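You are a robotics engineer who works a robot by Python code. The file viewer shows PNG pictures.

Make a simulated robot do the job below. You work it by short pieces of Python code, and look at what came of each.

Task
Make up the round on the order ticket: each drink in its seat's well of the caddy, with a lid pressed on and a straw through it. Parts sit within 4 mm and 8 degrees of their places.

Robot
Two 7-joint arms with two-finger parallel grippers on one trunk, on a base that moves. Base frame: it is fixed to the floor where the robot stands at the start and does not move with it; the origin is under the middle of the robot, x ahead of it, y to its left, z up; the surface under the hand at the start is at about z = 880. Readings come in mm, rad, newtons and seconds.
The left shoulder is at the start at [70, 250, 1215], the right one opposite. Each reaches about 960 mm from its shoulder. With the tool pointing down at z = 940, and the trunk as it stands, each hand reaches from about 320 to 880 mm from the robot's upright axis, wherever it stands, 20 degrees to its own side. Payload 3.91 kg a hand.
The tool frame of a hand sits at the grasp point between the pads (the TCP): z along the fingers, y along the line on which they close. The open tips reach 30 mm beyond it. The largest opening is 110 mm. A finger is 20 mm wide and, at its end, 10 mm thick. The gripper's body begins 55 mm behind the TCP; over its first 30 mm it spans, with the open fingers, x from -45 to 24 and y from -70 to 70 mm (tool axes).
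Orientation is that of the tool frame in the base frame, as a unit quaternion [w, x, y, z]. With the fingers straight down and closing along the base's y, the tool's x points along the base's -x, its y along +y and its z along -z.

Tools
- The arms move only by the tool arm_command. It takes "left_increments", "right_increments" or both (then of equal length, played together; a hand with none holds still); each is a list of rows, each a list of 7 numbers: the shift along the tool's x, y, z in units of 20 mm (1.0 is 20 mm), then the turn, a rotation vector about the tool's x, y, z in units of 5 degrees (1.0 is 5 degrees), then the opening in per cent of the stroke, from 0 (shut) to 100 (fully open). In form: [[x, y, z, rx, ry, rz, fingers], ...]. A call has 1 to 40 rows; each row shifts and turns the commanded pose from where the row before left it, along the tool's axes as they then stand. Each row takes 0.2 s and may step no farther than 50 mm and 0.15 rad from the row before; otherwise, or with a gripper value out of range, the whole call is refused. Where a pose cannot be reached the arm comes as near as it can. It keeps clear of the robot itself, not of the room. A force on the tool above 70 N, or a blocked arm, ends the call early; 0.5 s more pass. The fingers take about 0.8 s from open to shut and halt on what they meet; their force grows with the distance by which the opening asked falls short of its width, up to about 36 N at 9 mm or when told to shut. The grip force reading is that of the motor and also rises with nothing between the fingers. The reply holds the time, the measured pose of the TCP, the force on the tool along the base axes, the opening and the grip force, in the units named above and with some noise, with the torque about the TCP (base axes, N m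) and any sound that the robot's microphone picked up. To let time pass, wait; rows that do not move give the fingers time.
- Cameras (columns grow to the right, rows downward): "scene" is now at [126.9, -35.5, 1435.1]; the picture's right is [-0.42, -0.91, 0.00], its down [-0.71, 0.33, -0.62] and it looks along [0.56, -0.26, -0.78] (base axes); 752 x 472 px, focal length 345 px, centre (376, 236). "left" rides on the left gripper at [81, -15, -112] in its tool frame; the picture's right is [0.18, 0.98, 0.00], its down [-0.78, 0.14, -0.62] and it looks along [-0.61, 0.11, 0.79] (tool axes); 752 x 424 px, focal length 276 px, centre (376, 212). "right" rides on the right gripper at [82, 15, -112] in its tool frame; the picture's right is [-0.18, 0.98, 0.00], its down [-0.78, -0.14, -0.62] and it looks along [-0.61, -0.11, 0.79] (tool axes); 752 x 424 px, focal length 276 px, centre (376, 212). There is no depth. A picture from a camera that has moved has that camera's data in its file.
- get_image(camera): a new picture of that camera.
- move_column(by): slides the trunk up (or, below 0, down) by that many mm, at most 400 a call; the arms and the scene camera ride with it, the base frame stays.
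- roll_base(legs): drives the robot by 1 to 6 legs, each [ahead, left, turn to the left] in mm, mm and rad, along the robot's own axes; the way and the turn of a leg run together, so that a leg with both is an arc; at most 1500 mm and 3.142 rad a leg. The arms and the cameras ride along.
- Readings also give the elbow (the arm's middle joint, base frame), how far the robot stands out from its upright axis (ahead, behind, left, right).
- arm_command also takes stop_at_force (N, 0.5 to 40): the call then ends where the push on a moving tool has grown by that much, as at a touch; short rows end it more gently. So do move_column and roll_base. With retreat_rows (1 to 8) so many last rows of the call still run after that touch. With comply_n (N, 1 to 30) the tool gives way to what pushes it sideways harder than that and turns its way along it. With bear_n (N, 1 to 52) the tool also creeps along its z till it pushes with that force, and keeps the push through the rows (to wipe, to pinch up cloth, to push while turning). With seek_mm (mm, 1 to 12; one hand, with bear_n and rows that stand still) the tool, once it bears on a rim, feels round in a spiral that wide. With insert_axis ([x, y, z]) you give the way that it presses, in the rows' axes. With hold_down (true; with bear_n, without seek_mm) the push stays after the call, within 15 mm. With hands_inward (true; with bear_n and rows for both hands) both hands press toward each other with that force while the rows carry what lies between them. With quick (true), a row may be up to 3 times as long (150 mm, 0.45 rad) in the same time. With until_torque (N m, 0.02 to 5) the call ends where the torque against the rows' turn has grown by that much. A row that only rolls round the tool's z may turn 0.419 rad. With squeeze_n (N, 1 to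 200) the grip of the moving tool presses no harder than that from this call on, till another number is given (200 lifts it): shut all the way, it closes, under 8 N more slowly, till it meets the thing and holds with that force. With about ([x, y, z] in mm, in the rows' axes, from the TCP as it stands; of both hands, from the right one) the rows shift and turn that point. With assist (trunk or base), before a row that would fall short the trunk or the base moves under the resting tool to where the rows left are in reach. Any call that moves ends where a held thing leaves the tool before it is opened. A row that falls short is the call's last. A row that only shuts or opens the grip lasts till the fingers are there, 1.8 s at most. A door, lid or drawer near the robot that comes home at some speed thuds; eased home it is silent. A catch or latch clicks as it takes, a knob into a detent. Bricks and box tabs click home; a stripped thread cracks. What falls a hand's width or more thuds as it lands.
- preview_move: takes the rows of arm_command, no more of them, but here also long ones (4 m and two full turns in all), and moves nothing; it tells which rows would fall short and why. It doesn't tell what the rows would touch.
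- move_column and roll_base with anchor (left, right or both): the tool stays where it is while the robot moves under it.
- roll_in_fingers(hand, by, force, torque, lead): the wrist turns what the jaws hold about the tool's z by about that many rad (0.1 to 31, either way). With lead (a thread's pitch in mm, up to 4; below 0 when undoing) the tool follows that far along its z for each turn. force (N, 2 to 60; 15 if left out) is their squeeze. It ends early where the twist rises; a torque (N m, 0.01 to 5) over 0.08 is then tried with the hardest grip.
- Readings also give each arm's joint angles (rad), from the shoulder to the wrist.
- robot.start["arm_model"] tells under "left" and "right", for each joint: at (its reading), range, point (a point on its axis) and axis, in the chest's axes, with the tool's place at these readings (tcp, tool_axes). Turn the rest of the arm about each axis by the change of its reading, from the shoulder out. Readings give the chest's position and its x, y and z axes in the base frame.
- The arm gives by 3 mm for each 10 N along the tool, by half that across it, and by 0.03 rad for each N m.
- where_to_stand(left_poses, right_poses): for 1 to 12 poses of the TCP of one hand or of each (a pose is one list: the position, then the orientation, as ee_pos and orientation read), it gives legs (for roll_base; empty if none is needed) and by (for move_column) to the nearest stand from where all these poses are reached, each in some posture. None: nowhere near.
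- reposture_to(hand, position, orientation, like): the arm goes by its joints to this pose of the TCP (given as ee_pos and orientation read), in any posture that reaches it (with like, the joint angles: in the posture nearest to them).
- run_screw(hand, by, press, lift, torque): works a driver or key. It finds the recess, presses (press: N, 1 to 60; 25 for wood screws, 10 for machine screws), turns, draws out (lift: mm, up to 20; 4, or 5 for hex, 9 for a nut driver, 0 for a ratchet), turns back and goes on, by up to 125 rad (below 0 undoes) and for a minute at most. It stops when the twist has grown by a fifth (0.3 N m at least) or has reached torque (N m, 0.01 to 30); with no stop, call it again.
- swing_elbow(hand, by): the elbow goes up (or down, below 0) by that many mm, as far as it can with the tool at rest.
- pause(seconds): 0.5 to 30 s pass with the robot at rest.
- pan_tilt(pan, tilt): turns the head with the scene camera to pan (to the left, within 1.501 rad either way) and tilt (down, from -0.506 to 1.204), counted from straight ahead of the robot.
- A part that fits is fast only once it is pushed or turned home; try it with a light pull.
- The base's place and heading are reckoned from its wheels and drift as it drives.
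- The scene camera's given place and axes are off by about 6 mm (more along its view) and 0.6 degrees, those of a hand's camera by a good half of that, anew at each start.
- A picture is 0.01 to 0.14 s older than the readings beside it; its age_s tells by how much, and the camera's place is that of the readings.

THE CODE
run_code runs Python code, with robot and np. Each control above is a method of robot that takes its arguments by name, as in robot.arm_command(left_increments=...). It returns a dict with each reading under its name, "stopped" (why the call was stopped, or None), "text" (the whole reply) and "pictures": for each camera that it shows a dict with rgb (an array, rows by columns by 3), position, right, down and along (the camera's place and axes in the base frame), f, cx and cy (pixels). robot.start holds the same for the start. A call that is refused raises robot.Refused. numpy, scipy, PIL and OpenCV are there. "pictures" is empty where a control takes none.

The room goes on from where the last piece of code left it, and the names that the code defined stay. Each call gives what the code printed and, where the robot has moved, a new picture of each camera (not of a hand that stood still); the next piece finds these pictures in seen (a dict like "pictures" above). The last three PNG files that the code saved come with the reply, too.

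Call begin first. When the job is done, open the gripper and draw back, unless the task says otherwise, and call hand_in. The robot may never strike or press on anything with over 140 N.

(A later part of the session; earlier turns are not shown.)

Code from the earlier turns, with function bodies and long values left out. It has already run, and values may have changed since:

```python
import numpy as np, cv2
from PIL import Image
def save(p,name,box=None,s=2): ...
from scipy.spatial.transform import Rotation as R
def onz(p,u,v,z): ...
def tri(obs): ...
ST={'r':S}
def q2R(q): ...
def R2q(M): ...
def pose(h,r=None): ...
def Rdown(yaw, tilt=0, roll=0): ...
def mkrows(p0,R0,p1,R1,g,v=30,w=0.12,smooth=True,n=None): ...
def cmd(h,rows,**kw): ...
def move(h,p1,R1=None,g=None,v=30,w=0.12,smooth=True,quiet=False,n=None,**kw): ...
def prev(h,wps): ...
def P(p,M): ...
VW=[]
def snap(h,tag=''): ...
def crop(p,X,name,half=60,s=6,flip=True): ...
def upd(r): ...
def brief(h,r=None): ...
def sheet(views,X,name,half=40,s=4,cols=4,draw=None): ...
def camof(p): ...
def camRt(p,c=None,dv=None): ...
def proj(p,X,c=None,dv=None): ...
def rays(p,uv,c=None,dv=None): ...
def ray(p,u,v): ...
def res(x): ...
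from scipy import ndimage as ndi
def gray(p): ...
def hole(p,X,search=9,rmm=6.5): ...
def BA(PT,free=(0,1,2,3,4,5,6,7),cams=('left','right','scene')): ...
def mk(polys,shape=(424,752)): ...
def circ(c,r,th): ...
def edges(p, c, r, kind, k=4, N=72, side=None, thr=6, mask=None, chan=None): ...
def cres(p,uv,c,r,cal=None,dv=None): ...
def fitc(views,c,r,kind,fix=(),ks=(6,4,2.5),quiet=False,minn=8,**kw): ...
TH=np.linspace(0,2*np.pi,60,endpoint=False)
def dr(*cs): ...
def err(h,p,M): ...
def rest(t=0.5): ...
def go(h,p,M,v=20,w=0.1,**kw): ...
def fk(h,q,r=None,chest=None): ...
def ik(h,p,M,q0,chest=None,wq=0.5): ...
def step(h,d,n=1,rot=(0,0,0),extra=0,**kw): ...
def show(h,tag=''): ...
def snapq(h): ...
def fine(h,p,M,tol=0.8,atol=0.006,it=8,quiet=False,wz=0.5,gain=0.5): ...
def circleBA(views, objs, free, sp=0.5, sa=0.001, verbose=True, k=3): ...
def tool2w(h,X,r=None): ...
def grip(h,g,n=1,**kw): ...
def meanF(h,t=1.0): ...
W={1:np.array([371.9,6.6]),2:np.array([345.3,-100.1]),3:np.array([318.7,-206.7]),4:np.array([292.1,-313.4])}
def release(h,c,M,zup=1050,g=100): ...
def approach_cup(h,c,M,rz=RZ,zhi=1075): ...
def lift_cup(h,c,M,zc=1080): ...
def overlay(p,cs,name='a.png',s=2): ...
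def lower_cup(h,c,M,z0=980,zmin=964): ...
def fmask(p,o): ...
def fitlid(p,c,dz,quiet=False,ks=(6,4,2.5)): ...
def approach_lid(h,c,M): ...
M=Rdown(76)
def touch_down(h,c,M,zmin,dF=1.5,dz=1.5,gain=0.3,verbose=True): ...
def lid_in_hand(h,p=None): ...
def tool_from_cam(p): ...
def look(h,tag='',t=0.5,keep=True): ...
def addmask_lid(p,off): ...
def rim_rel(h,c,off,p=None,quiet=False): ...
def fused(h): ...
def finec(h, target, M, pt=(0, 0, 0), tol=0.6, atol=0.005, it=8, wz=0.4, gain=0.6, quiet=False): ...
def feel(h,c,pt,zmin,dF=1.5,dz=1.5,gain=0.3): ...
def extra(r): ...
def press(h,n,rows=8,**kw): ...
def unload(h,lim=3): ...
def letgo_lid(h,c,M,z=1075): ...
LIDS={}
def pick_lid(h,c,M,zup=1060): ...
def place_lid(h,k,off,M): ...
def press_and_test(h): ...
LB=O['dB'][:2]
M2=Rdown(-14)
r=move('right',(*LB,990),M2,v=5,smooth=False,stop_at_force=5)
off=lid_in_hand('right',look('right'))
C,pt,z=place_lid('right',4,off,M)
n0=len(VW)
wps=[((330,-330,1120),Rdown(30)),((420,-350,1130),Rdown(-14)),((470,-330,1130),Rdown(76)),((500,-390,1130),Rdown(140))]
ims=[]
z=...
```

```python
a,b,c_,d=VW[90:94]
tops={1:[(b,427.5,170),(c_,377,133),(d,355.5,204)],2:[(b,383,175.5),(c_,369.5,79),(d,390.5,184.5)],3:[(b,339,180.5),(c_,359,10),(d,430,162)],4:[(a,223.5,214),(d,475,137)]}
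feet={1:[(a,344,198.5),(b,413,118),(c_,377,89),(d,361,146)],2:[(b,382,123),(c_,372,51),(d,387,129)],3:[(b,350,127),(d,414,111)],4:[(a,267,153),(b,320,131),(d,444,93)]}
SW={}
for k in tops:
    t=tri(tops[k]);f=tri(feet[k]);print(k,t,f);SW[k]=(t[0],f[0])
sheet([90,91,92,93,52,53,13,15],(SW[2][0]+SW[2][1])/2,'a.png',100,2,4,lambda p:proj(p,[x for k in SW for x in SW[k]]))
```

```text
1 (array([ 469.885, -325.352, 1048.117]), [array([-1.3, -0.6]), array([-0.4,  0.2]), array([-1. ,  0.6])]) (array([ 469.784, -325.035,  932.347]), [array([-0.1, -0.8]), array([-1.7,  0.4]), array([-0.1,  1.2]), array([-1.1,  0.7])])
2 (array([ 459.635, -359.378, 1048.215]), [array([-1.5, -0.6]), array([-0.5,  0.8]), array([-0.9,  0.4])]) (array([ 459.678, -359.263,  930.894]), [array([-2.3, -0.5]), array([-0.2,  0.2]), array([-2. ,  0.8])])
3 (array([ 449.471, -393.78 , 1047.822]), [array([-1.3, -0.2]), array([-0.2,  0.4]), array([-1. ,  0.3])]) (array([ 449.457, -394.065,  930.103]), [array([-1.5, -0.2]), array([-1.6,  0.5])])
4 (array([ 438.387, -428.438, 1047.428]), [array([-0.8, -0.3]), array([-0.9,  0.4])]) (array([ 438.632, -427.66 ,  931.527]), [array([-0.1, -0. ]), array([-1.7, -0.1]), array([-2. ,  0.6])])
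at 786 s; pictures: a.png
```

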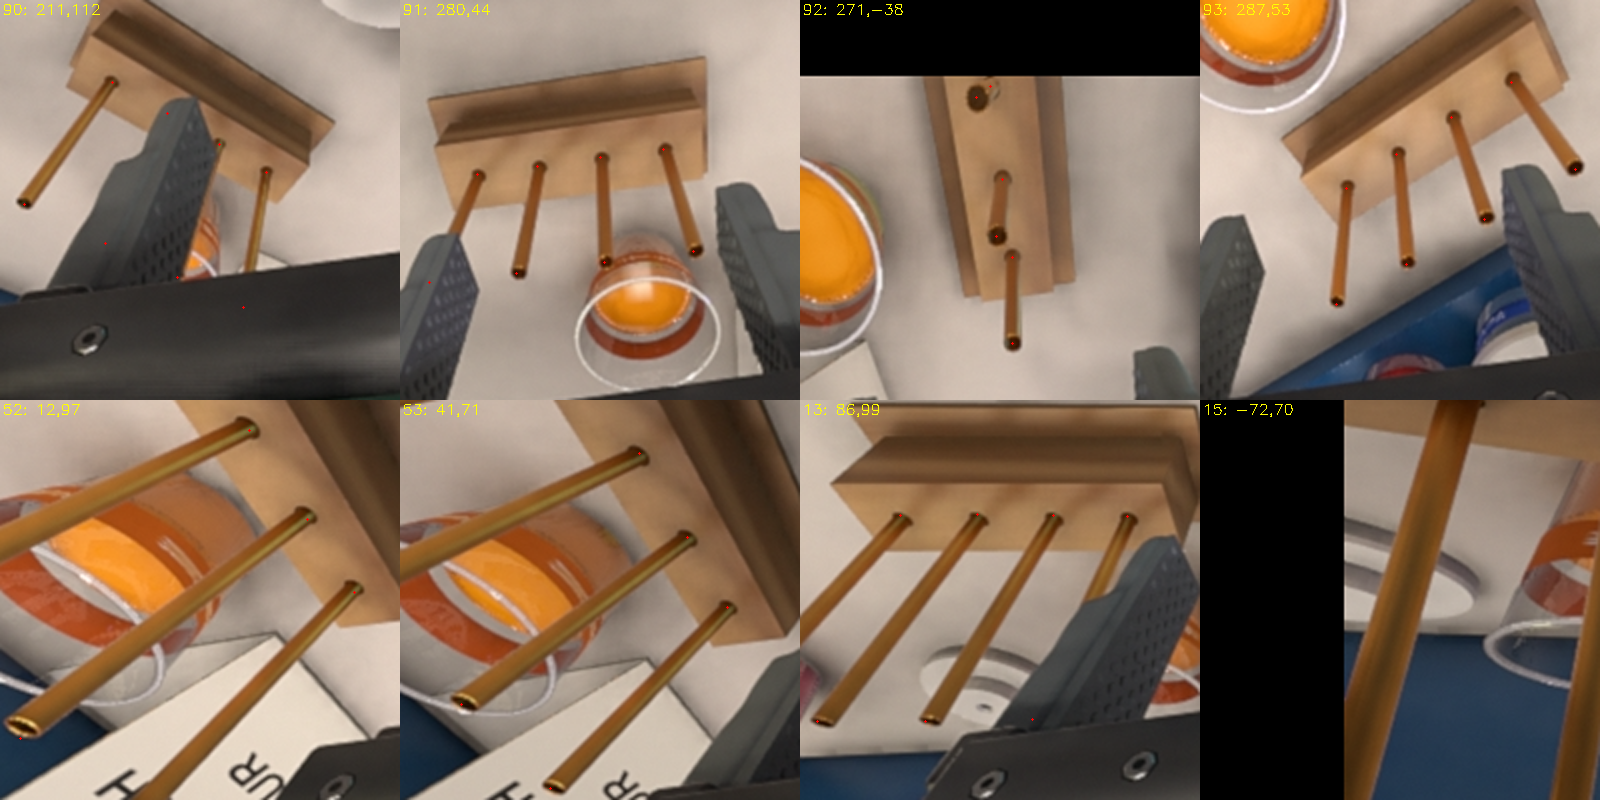

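```python
SXY={k:(SW[k][0][:2]+SW[k][1][:2])/2 for k in SW};STOP=1048.3
MS=Rdown(74)
def straw_line(p,X0,X1,k=8,n=40,maskit=True):
    # centre-line points of an orange straw between two 3D points
    rgb=p['rgb'].astype(float);ch=(rgb[...,0]-rgb[...,2])/(rgb.sum(-1)+30)*300
    out=[]
    a,b=proj(p,X0),proj(p,X1);t=(b-a)/np.linalg.norm(b-a);nn=np.array([t[1],-t[0]])
    s=np.arange(-k-10,k+10.01,0.25)
    for f in np.linspace(0,1,n):
        X=np.array(X0)+(np.array(X1)-X0)*f;c=proj(p,X);q=c+s[:,None]*nn
        if q.min()<1 or q[:,0].max()>750 or q[:,1].max()>422: continue
        pr=ndi.map_coordinates(ch,[q[:,1],q[:,0]],order=1)
        j=40+np.argmax(ndi.gaussian_filter1d(pr,8)[40:-40])
        lo=j;hi=j
        bl=np.median(pr[:12]);br=np.median(pr[-12:]);pk=np.median(pr[max(0,j-6):j+7])
        if pk-max(bl,br)<15: continue
        while lo>0 and pr[lo]>(pk+bl)/2: lo-=1
        while hi<len(s)-1 and pr[hi]>(pk+br)/2: hi+=1
        if lo==0 or hi==len(s)-1: continue
        out.append((*(c+nn*(s[lo]+s[hi])/2),s[hi]-s[lo]-0.25,f))
    return np.array(out).reshape(-1,4)
def topdot(p,X,name=None):
    g=gray(p);u,v=proj(p,X);o,Mc,_=camRt(p);rp=3.5*p['f']/((np.asarray(X)-o)@Mc[:,2])
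    gs=ndi.gaussian_filter(g,rp*0.45);yy,xx=np.mgrid[:g.shape[0],:g.shape[1]]
    k=np.argmin(np.where((xx-u)**2+(yy-v)**2<(rp*1.5)**2,gs,999));u,v=xx.flat[k],yy.flat[k]
    for _ in range(3):
        m=(xx-u)**2+(yy-v)**2<(rp*1.0)**2;w=np.clip(gs.flat[k]+35-g,0,None)*m
        u,v=(w*xx).sum()/w.sum(),(w*yy).sum()/w.sum()
    return onz(p,u,v,X[2])
def approach_straw(h,k,M):
    c=SXY[k].copy()
    move(h,(*c,1125),M,v=18,g=26,quiet=True)
    move(h,(*c,1092),M,v=10,quiet=True);finec(h,(*c,1092),M,tol=1,it=4)
    p=look(h);X=topdot(p,(*c,STOP));print('top seen',X,'map',c)
    sheet([p],(*c,STOP),'a.png',40,10,1,lambda p:proj(p,[(*c,STOP),X]))
    assert np.linalg.norm(X[:2]-c)<3
    c=(c+X[:2])/2
    r=move(h,(*c,1031),M,v=5,smooth=False,stop_at_force=3,quiet=True);assert not r['stopped']
    finec(h,(*c,1031),M,tol=0.6,it=6,atol=0.004);brief(h)
    return c
move('right',(480,-350,1130),MS,v=18,quiet=True)
c=approach_straw('right',1,MS)
```

```text
finec 1 err [ 0.4  0.2 -0.5] [-0.004 -0.001 -0.005]
top seen [ 469.44 -325.11 1048.3 ] map [ 469.835 -325.194]
finec 1 err [-0.2  0.2  0.7] [-0.     0.002 -0.001]
right t 797.2 p [ 469.3 -324.3 1030.8] z [ 0.003 -0.    -1.   ] yaw 74.1 F [-0.4 -0.2 -0.3] T [ 0.01  0.01 -0.01] open 28.8 gf 0.1 stopped None
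    q [ 1.023  1.068 -1.592  1.923  1.124 -1.201 -0.347] elb [251.1, -591.9, 1360.9] chest [5.1, -2.2, 1472.9] []
at 797 s; pictures: scene, right, a.png
```

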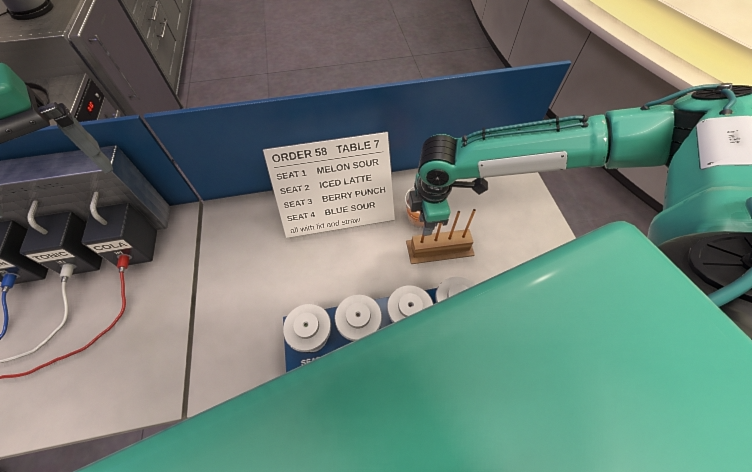

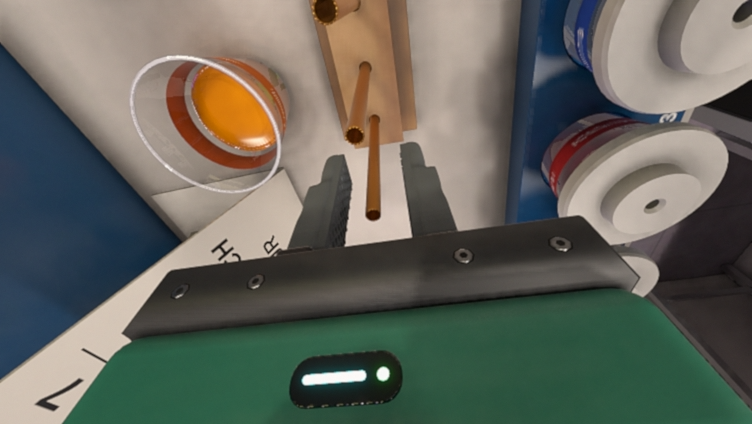

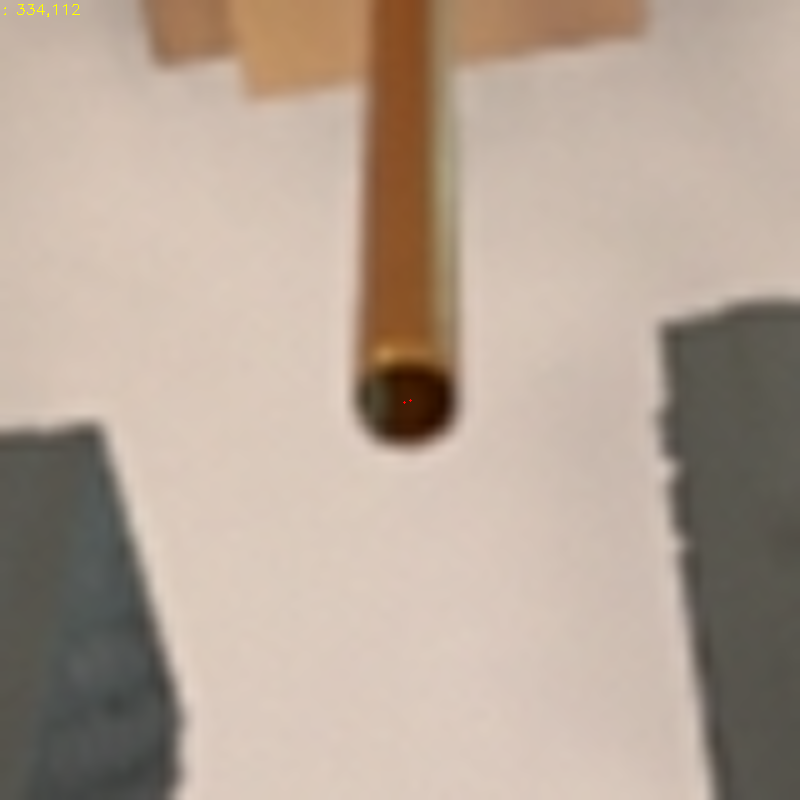

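```python
grip('right',10,2)
grip('right',0,4,squeeze_n=7)
print(meanF('right',0.6))
p=look('right')
r=move('right',(*c,1050),MS,v=4,smooth=False,stop_at_force=4)
print(meanF('right',0.6))
p2=look('right')
Image.fromarray(np.hstack([p['rgb'][60:260,300:450],p2['rgb'][60:260,300:450]])).resize((1500,1000),Image.BICUBIC).save('a.png')
```

```text
right t 799.2 p [ 469.5 -324.5 1030.5] z [ 0.003 -0.    -1.   ] yaw 74.1 F [-0.2  0.5 -0.1] T [-0.01  0.02 -0.02] open 11.4 gf 0.0 stopped None
    q [ 1.021  1.068 -1.592  1.923  1.124 -1.201 -0.347] elb [251.1, -591.9, 1360.9] chest [5.1, -2.2, 1472.9] []
right t 800.6 p [ 470.  -326.  1030.4] z [ 0.  0. -1.] yaw 74.1 F [0.6 0.2 0.8] T [ 0.01  0.01 -0.02] open 6.5 gf 12.5 stopped None
    q [ 1.023  1.066 -1.592  1.92   1.127 -1.203 -0.351] elb [251.6, -590.4, 1363.1] chest [5.2, -2.1, 1472.9] []
[ 0.15  0.12 -0.11]
right t 803.1 p [ 470.2 -324.2 1051.2] z [ 0.  0. -1.] yaw 74.1 F [-0.5 -0.5 -0.5] T [-0.01  0.03 -0.02] open 6.5 gf 12.2 stopped None
    q [ 1.044  1.086 -1.574  1.957  1.148 -1.236 -0.347] elb [245.2, -595.1, 1370.5] chest [5.2, -2.1, 1472.9] []
[ 0.37 -0.05  0.12]
at 804 s; pictures: scene, right, a.png
```

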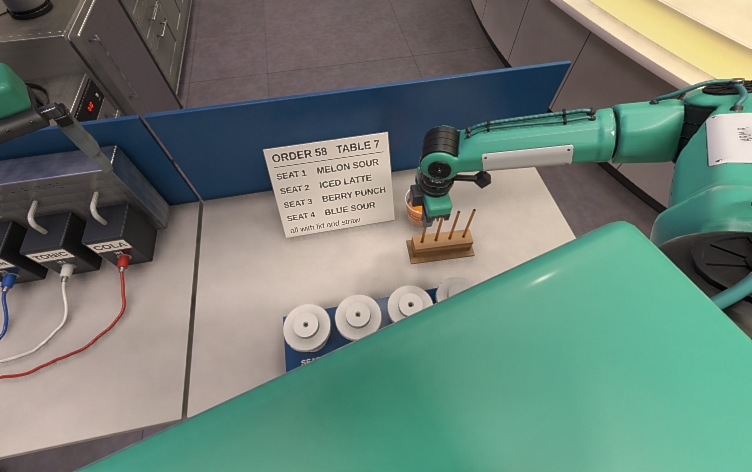

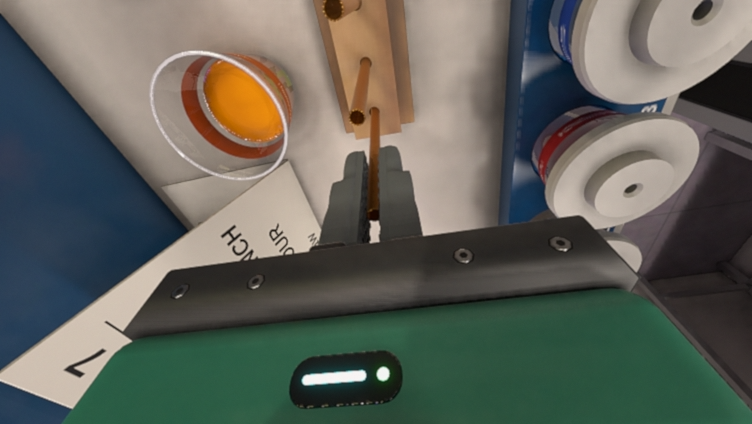

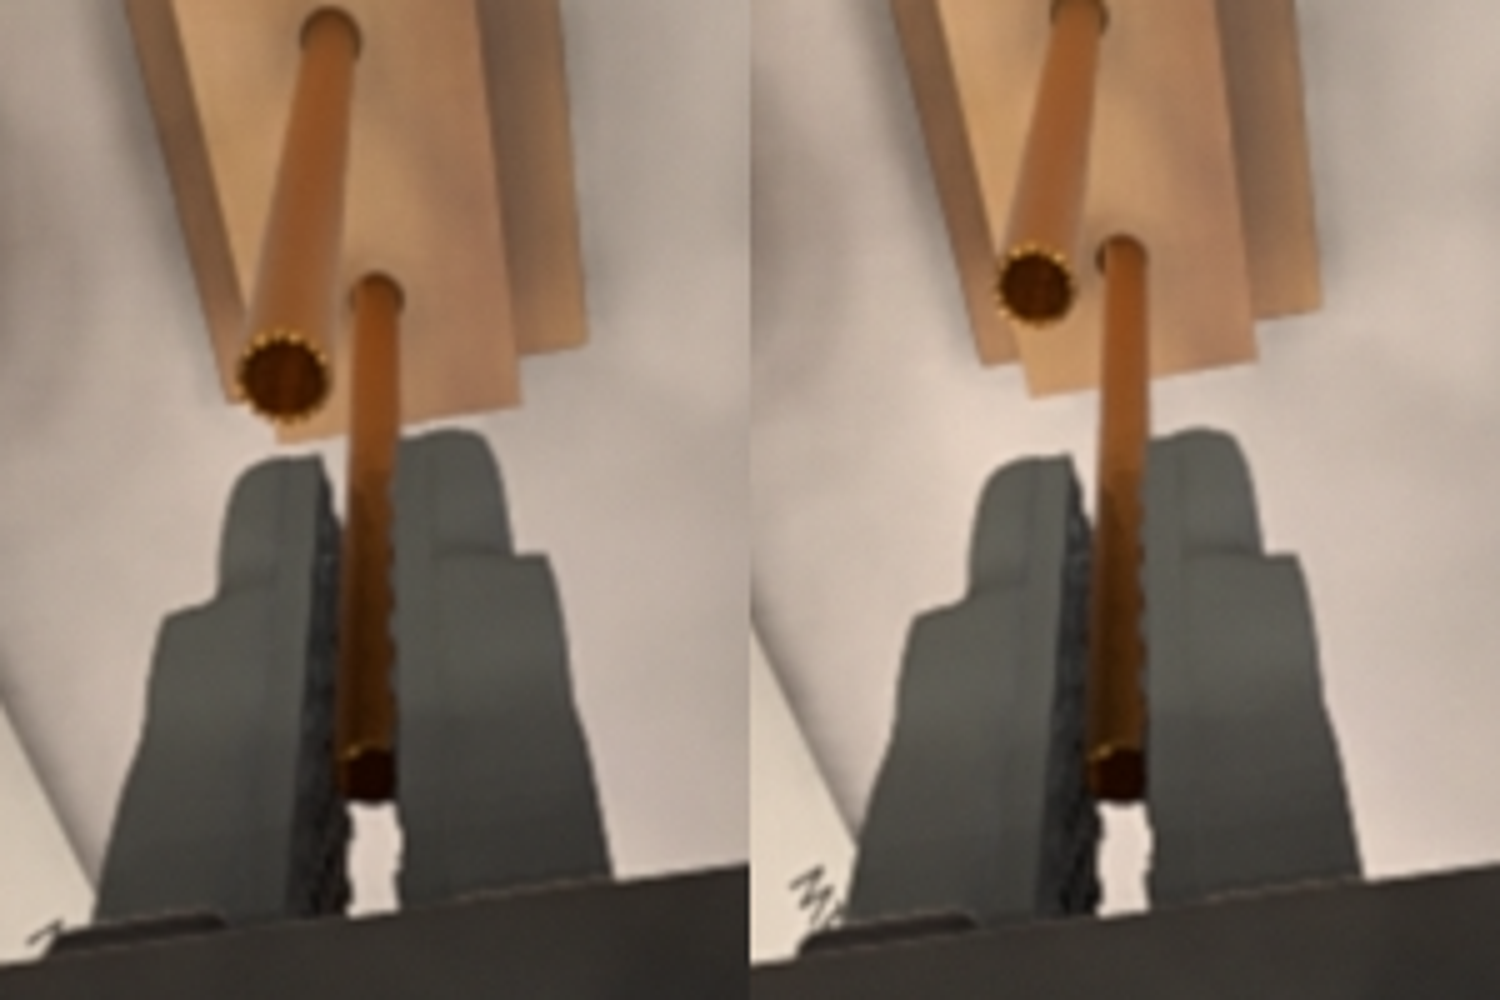

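```python
ZG=1030.5
r=move('right',(*c,1092),MS,v=5,smooth=False,stop_at_force=4,quiet=True)
move('right',(*c,1160),MS,v=12,quiet=True)
move('right',(480,-150,1160),MS,v=15)
p=look('right');ps=snapq('scene')
pe,Me=p['ee']
save(p,'a.png',(335,80,415,230),8)
sheet([ps],pe+Me@[0,0,110],'b.png',40,10,1,lambda p:proj(p,[pe+Me@[0,0,z] for z in (120,130,140,150,160)]))
for z in (-18,100,120,140,150): print(z,proj(p,pe+Me@[0,0,z]))
```

```text
right t 812.6 p [ 481.1 -151.  1160.9] z [ 0.  0. -1.] yaw 74.1 F [-0.4 -0.8  0.2] T [ 0.01 -0.02 -0.02] open 6.5 gf 12.3 stopped None
    q [ 1.218  0.735 -1.496  2.051  1.26  -1.545  0.017] elb [362.0, -501.9, 1366.1] chest [5.1, 0.2, 1473.6] []
-18 [373.931 217.094]
100 [374.716 119.223]
120 [374.785 110.659]
140 [374.845 103.218]
150 [374.872  99.851]
at 813 s; pictures: scene, right, a.png, b.png
```

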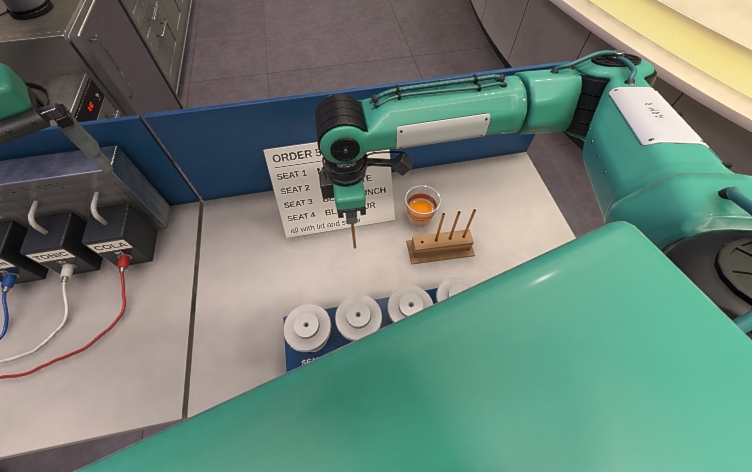

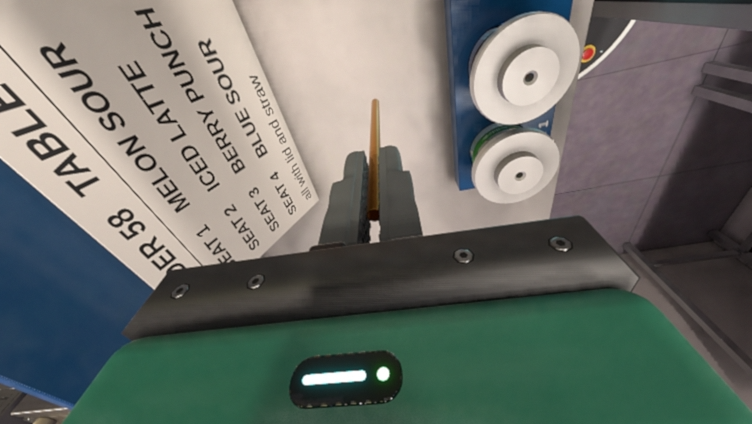

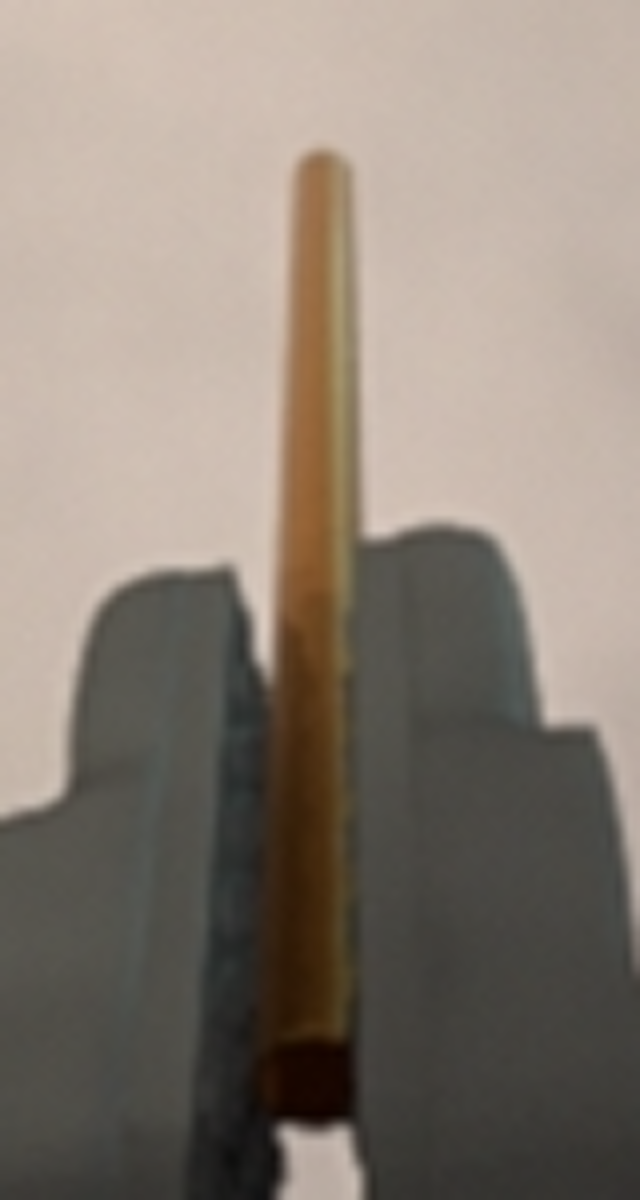

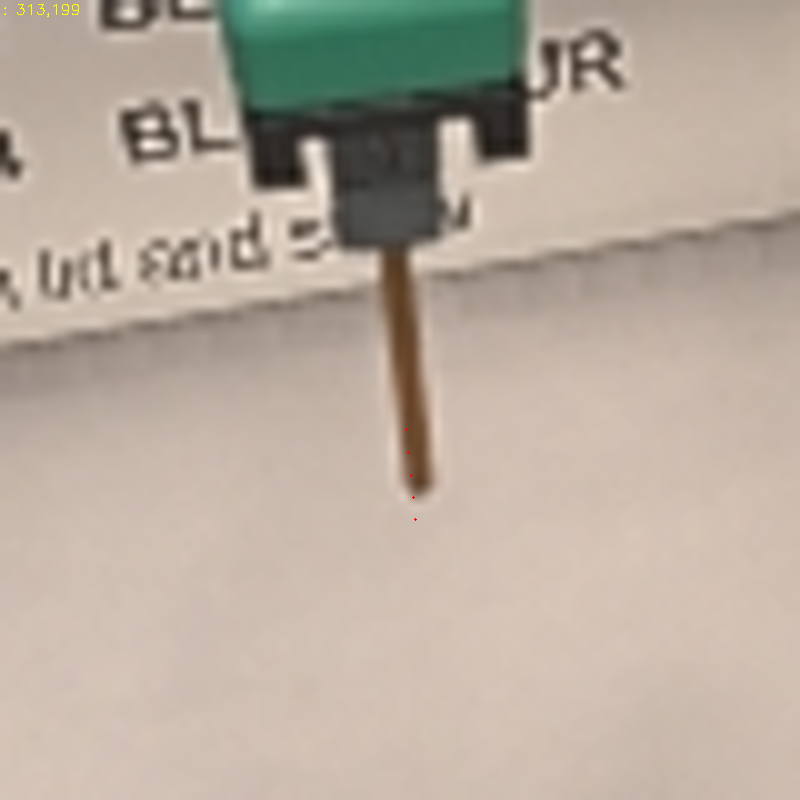

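```python
SL=160.;SR=3.15;KT=990.
def straw_in_hand(h,ztop,p=None,name=None):
    p=p or look(h);pe,Me=p['ee'];zt=ztop+SL
    rgb=p['rgb'].astype(float);ch=(rgb[...,0]-rgb[...,2])/(rgb.sum(-1)+30)*300
    L=straw_line(p,pe+Me@[0,0,65],pe+Me@[0,0,zt-14],k=6,n=30)
    A=np.polyfit(L[:,1],L[:,0],1)
    v0=proj(p,pe+Me@[0,0,zt])[1];vs=np.arange(v0-18,v0+14,0.1)
    pr=ndi.map_coordinates(gray(p),[vs,np.polyval(A,vs)-0.5],order=1)
    j=np.argmin(ndi.gaussian_filter1d(pr,7,order=1));ve=vs[j];ue=np.polyval(A,ve)
    o,d=rays(p,[ue,ve]);o=(o-pe)@Me;d=d@Me;X=o+d*(zt-o[2])/d[2]
    dirc=(o-X)[:2]/np.linalg.norm((o-X)[:2]);tip=X-np.r_[dirc*SR,0]
    print('tip px',round(ue,1),round(ve,1),'width',np.round(L[-5:,2].mean(),1),'tip in tool',np.round(tip,1))
    if name: sheet([p],pe+Me@tip,name,30,10,1,lambda p:np.vstack([proj(p,pe+(tip+np.stack([SR*np.cos(TH[::5]),SR*np.sin(TH[::5]),0*TH[::5]],1))@Me.T)]))
    return tip
def mask_straw(p,tip):
    pe,Me=p['ee'];m=np.zeros((424,752),np.uint8)
    a=proj(p,pe+Me@[0,0,0]);b=proj(p,pe+Me@tip)
    cv2.line(m,tuple(map(int,a.round())),tuple(map(int,b.round())),1,15);p['mask']=p['mask']|(m>0)
def hole_rel(h,c,tip,t=0.5):
    p=look(h,t=t,keep=False);mask_straw(p,tip);pe,Me=p['ee']
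    cc,a,b=fitlid(p,c,KT-12,quiet=True,ks=(5,3,2.5))
    X=pe+Me@tip
    print('knob',np.round(b[:2],1),'disc',np.round(a[:2],1),'tip',np.round(X,1),'need',np.round(b[:2]-X[:2],1),'tilt',np.round(Me[:2,2],4))
    return b[:2],X,p
def align_straw(h,c,tip,M,hz=5,tol=0.6,it=7):
    c=np.array(c,float)
    for i in range(it+1):
        c,X,p=hole_rel(h,c,tip);e=np.r_[c,KT+hz]-X
        if (np.linalg.norm(e[:2])<tol and abs(e[2])<2.5) or i==it: break
        a=R.from_matrix(M@p['ee'][1].T).as_rotvec();rot=a*(0.5 if np.linalg.norm(a[:2])>0.006 else 0)
        step(h,e*(0.6 if np.linalg.norm(e)<4 else 0.85)-np.cross(rot,X-p['ee'][0]),rot=rot,n=max(1,int(np.linalg.norm(e)/4)),extra=1)
    sheet([p],(*c,KT),'b.png',45,9,1,lambda p:np.vstack([proj(p,circ((*c,KT),25,TH)),proj(p,circ((X[0],X[1],KT),SR,TH[::5]))]))
    return c,e
tip=straw_in_hand('right',ZG-STOP,p,'a.png')
move('right',(*LIDS[1],1160),MS,v=15,quiet=True)
c1,e=align_straw('right',LIDS[1],tip,MS)
```

```text
tip px 374.1 98.6 width 5.2 tip in tool [  0.3  -0.6 142.2]
knob [371.1   5.9] disc [371.1   5.9] tip [ 373.7    7.2 1018.1] need [-2.6 -1.3] tilt [-0.001  0.001]
knob [371.3   5.6] disc [371.3   5.6] tip [371.3   5.1 999.2] need [0.  0.5] tilt [ 0.001 -0.001]
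knob [370.7   5.7] disc [370.8   5.7] tip [369.7   5.5 996.4] need [1.  0.2] tilt [-0.     0.001]
knob [370.6   7.3] disc [370.6   7.4] tip [370.8   7.1 995.5] need [-0.2  0.3] tilt [ 0. -0.]
at 823 s; pictures: scene, right, a.png, b.png
```

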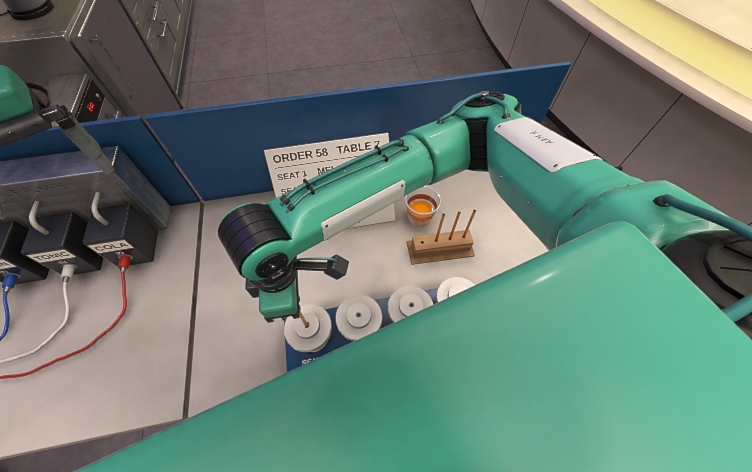

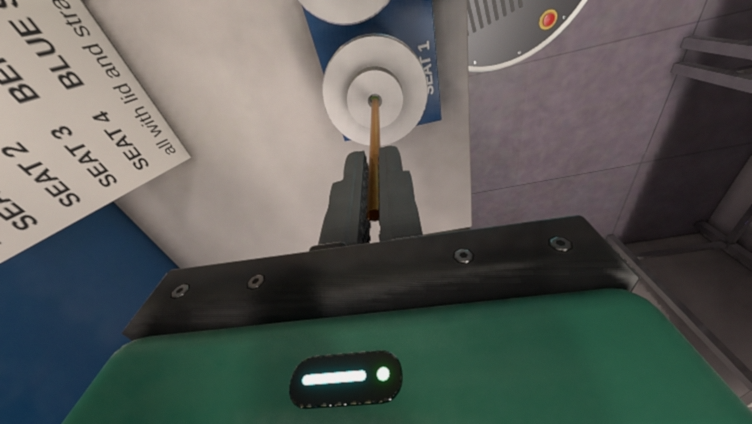

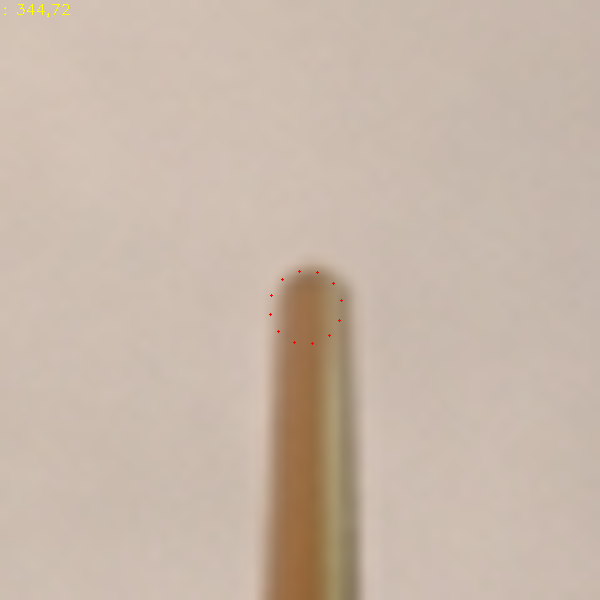

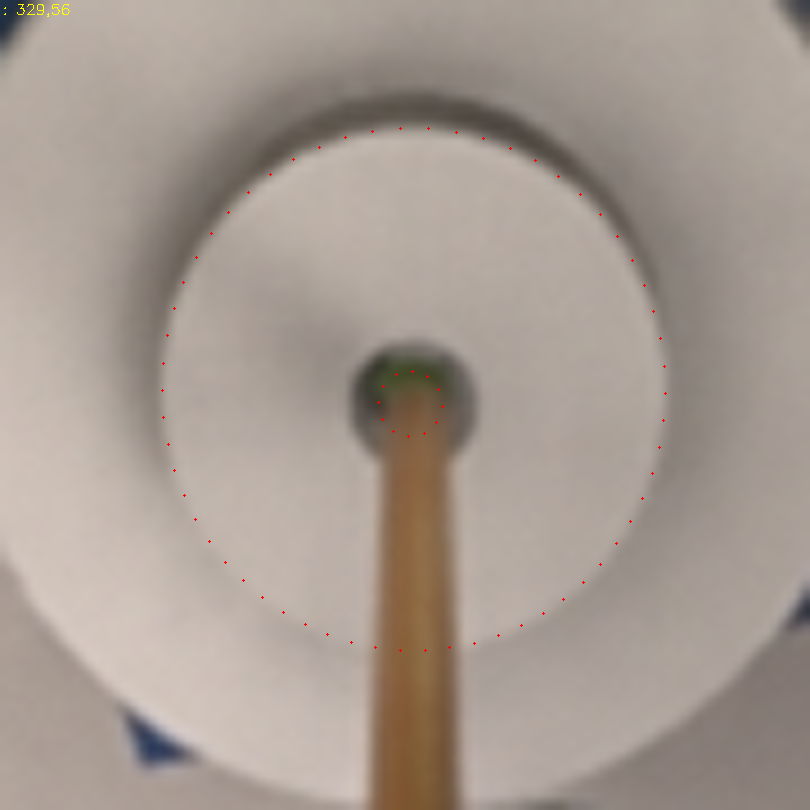

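```python
tip=tip+[0.2,0.6,0]
def feed(h,c,tip,zend,dz=3,lim=2.5,gain=0.3):
    F0=meanF(h,0.6)
    while True:
        pe,Me=fused(h);X=pe+Me@tip;e=np.r_[c,0]-X
        if X[2]<zend: return True
        r=step(h,(gain*e[0],gain*e[1],-dz),n=2);F=meanF(h,0.5)
        pe,Me=fused(h);X=pe+Me@tip
        print('tip z %.1f'%X[2],'off',np.round(X[:2]-c,1),'F',F,extra(r))
        if np.linalg.norm(F-F0)>lim: return False
c1=np.array([370.9,6.1])
print(feed('right',c1,tip,968))
p=look('right');save(p,'a.png',(320,50,430,230),6)
```

```text
tip z 991.8 off [-0.4 -0.6] F [-0.33 -0.1  -0.3 ] {}
tip z 989.2 off [-0.3 -0.4] F [-0.23 -0.11 -0.31] {}
tip z 985.2 off [ 0.9 -0.2] F [ 0.24  0.03 -0.09] {}
tip z 983.3 off [-0.6  0.3] F [0.33 0.09 0.24] {}
tip z 980.8 off [-0.2 -1.2] F [ 0.01 -0.04 -0.29] {}
tip z 977.4 off [ 0.  -0.6] F [ 0.2  -0.17 -0.31] {}
tip z 974.1 off [ 0.4 -1.1] F [-0.07  0.03 -0.23] {}
tip z 971.0 off [ 0.5 -0.1] F [-0.31 -0.72 -0.13] {}
tip z 968.8 off [0.6 0.8] F [-0.4  -0.33 -0.07] {}
tip z 966.1 off [0.3 1.5] F [-0.4  -0.28  0.33] {}
True
at 836 s; pictures: scene, right, a.png
```

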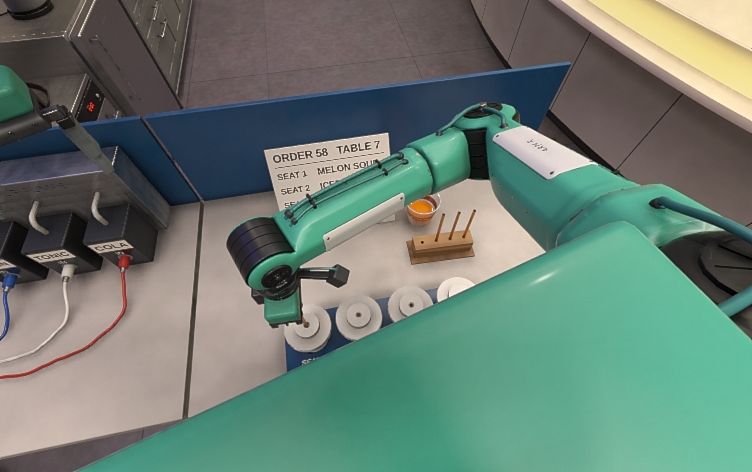

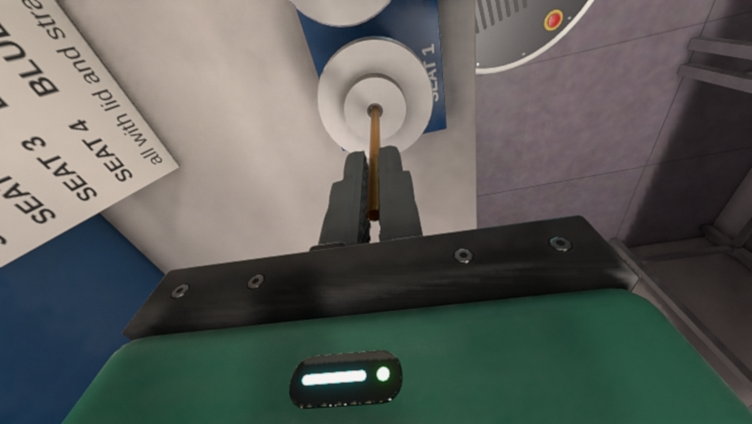

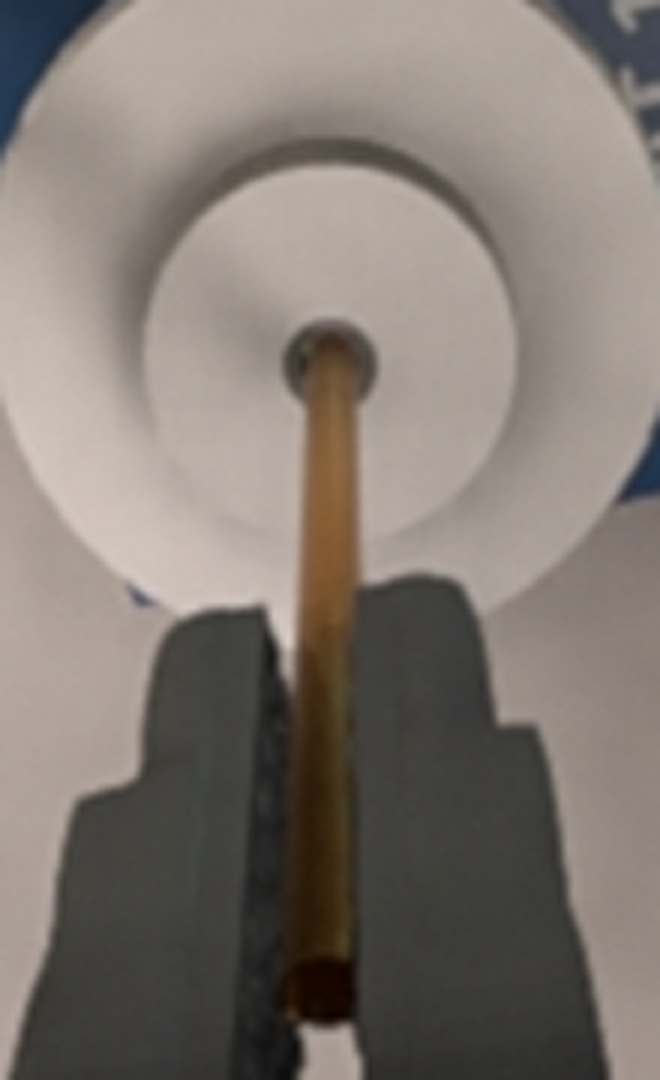

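```python
ok=feed('right',c1,tip,915,dz=9,lim=2.5,gain=0.5)
if ok: print(feed('right',c1,tip,884,dz=2,lim=1.2))
p=look('right');save(p,'a.png',(320,50,430,230),6)
```

```text
tip z 957.6 off [ 0.6 -1.1] F [-0.14 -0.29 -0.21] {}
tip z 945.9 off [-1.5 -0.5] F [-0.34  0.29 -0.26] {}
tip z 938.1 off [-1.6 -0.1] F [ 0.43 -0.12 -0.25] {}
tip z 928.8 off [-0.5  0.7] F [ 0.38 -0.34 -0.18] {}
tip z 920.3 off [ 1.1 -0.5] F [-0.32 -0.59 -0.14] {}
tip z 910.3 off [0.2 0.2] F [-0.57 -0.53 -0.39] {}
tip z 909.1 off [ 0.5 -0.1] F [-0.06 -0.06  0.38] {}
tip z 907.8 off [ 1.  -0.3] F [ 0.07 -0.12  0.39] {}
tip z 905.7 off [ 0.5 -1. ] F [-0.64  0.02 -0.33] {}
tip z 903.0 off [-0.3 -0.9] F [ 0.26 -0.27 -0.1 ] {}
tip z 900.7 off [0.5 1.3] F [ 0.41 -0.36 -0.39] {}
tip z 898.1 off [-0.   1.2] F [-0.25 -0.04 -0.38] {}
tip z 896.1 off [-0.3  1. ] F [ 0.24  0.57 -0.34] {}
tip z 894.3 off [-0.2 -0.7] F [ 0.03  0.13 -0.36] {}
tip z 893.8 off [ 0.1 -1.6] F [ 0.08 -0.62  4.57] {}
False
at 855 s; pictures: scene, right, a.png
```

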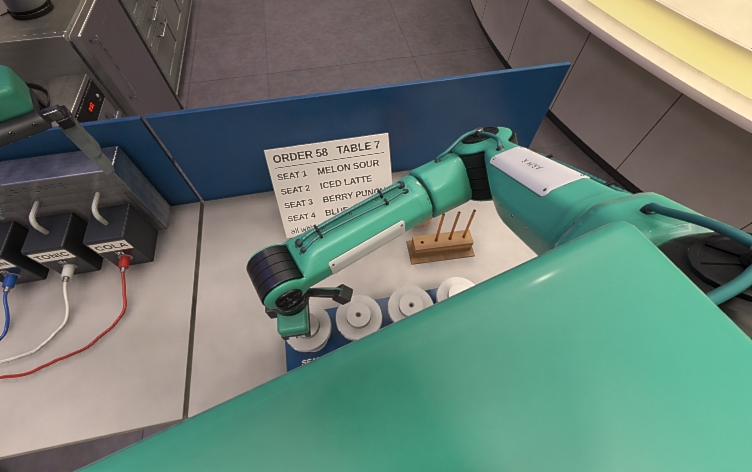

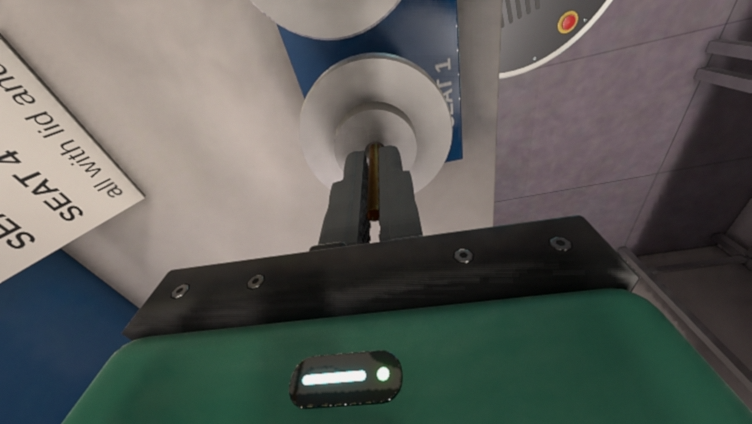

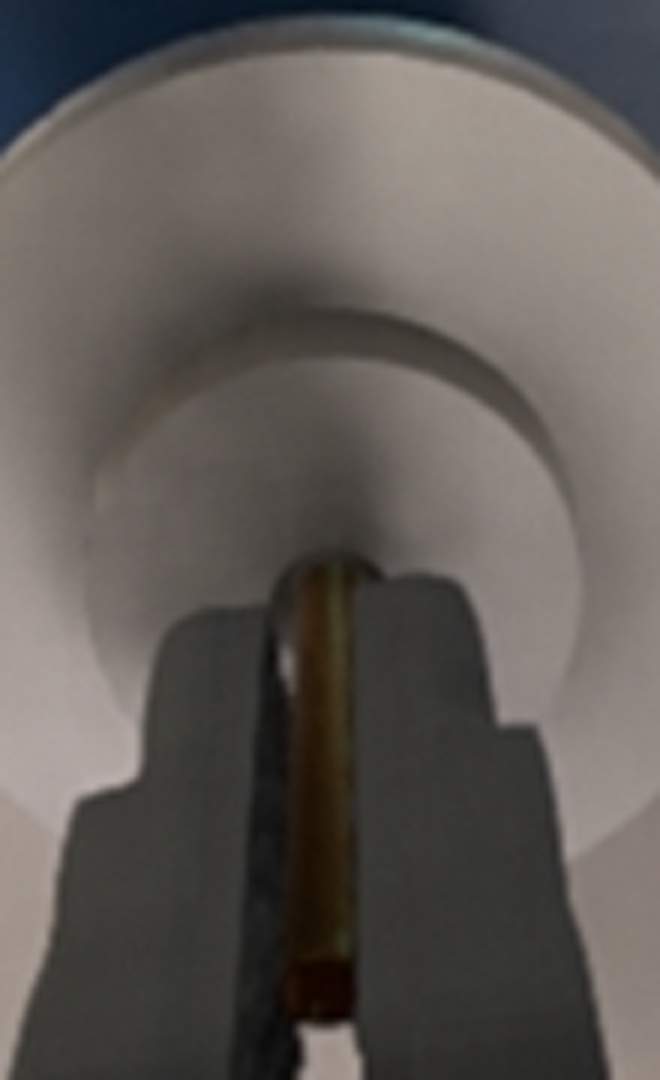

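```python
def letgo_straw(h,c,M):
    step(h,(0,0,1.0))
    grip(h,26,3)
    p0=pose(h)[0];move(h,(*c,1100),M,v=8,quiet=True)
    p=look(h);X=topdot(p,(*c,1054));print('straw top',X,'off',X[:2]-c)
    sheet([p],(*c,1020),'b.png',70,6,1)
    move(h,(*c,1130),M,v=12,quiet=True)
letgo_straw('right',c1,MS)
c=approach_straw('right',2,MS)
```

```text
right t 856.7 p [ 371.5    6.  1035.7] z [-0.002 -0.004 -1.   ] yaw 73.5 F [-0.7 -0.6 -0.1] T [0.01 0.   0.  ] open 28.5 gf 0.0 stopped None
    q [ 1.005  0.332 -1.709  1.955  0.953 -1.494  0.403] elb [396.2, -363.5, 1267.9] chest [5.9, 0.3, 1475.5] []
straw top [ 371.412    5.028 1054.   ] off [ 0.512 -1.072]
finec 3 err [-0.3 -0.2 -0.4] [-0.003  0.    -0.001]
top seen [ 459.631 -360.65  1048.3  ] map [ 459.657 -359.32 ]
finec 3 err [-0.1 -0.1  0.5] [ 0.003  0.001 -0.   ]
right t 876.9 p [ 460.2 -359.2 1030.6] z [-0.    -0.003 -1.   ] yaw 74.0 F [ 0.1  0.  -0.6] T [-0.01  0.02  0.02] open 28.5 gf 0.0 stopped None
    q [ 1.049  1.141 -1.644  1.927  1.141 -1.148 -0.405] elb [227.6, -603.1, 1383.6] chest [4.8, -1.1, 1474.6] []
at 877 s; pictures: scene, right, b.png, a.png
```

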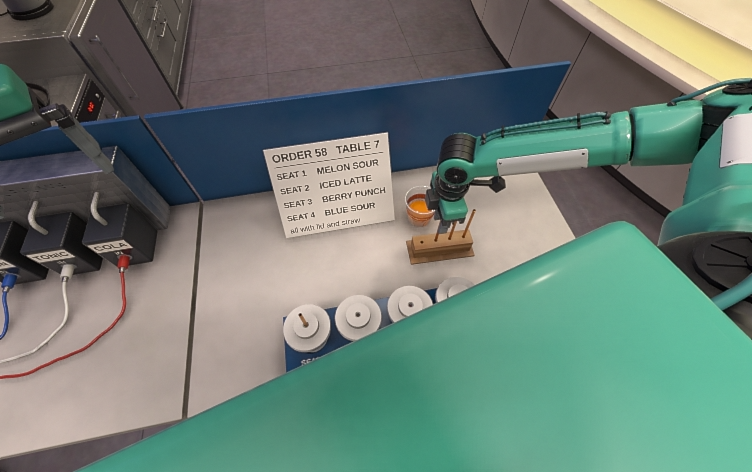

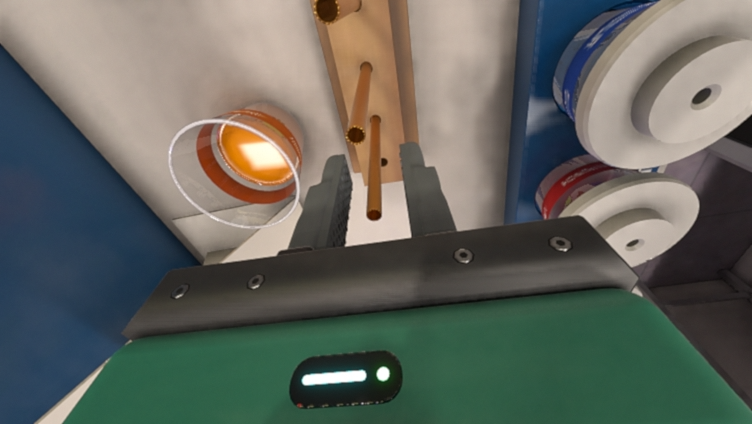

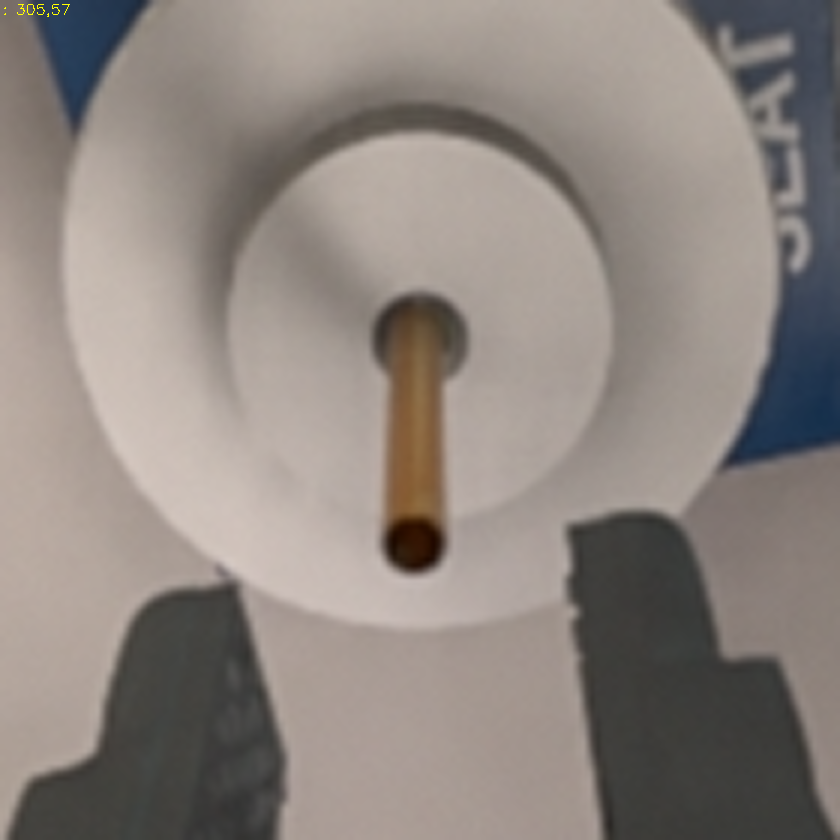

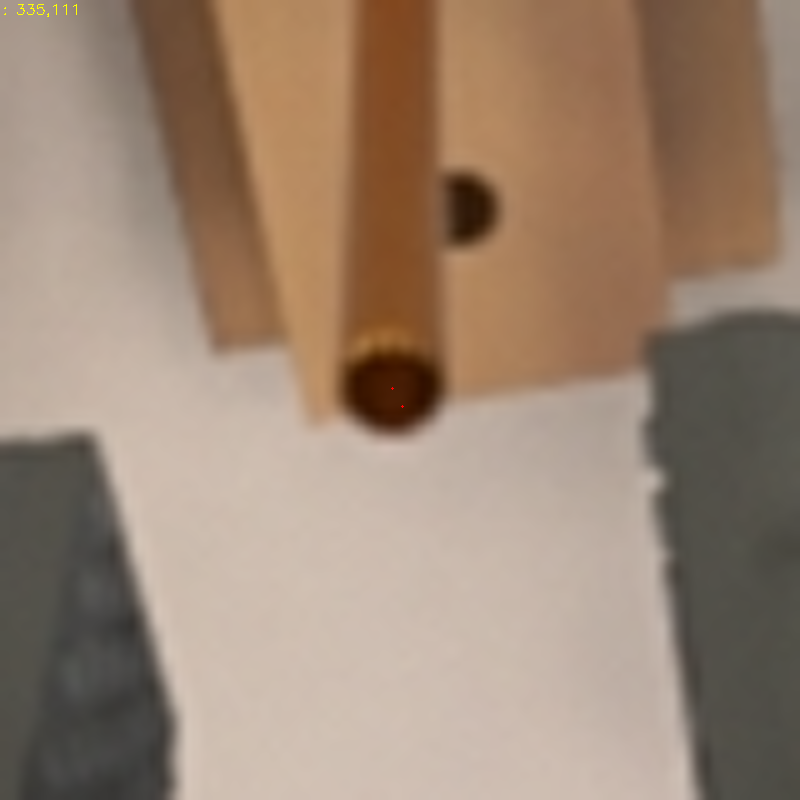

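```python
def pull_straw(h,c,M,via):
    grip(h,10,2)
    grip(h,0,4,squeeze_n=7)
    assert 3<ST['r'][h+'_opening']<9
    zg=fused(h)[0][2]
    r=move(h,(*c,1092),M,v=5,smooth=False,stop_at_force=4,quiet=True);assert not r['stopped']
    move(h,(*c,1160),M,v=12,quiet=True)
    move(h,(*via,1160),M,v=15,quiet=True)
    return straw_in_hand(h,zg-STOP,None,'a.png')+[0.2,0.5,0]
tip=pull_straw('right',c,MS,(480,-170))
move('right',(*LIDS[2],1160),MS,v=15,quiet=True)
c2,e=align_straw('right',LIDS[2],tip,MS)
```

```text
right t 878.3 p [ 460.5 -358.8 1030.6] z [-0.003 -0.002 -1.   ] yaw 74.0 F [-0.3 -0.5  0.4] T [0.   0.02 0.  ] open 13.1 gf 0.1 stopped None
    q [ 1.051  1.14  -1.642  1.923  1.148 -1.15  -0.408] elb [229.6, -605.2, 1382.3] chest [4.8, -1.1, 1474.6] []
right t 879.7 p [ 460.1 -359.2 1030.4] z [-0.    -0.003 -1.   ] yaw 74.0 F [-0.1  0.5  0. ] T [0.   0.   0.01] open 6.1 gf 20.1 stopped None
    q [ 1.049  1.14  -1.642  1.925  1.145 -1.15  -0.405] elb [230.0, -604.3, 1381.2] chest [4.8, -1.1, 1474.6] []
tip px 374.2 98.3 width 5.3 tip in tool [  0.4  -0.5 142.2]
knob [346.5 -98. ] disc [346.6 -98. ] tip [ 347.8  -99.8 1017.1] need [-1.2  1.8] tilt [-0.002 -0.001]
knob [345.5 -98.8] disc [345.6 -98.8] tip [344.8 -97.2 999.6] need [ 0.7 -1.6] tilt [-0.002 -0.004]
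knob [345.  -98.6] disc [345.1 -98.5] tip [345.1 -99.  993.9] need [-0.1  0.5] tilt [ 0.    -0.004]
at 897 s; pictures: scene, right, a.png, b.png
```

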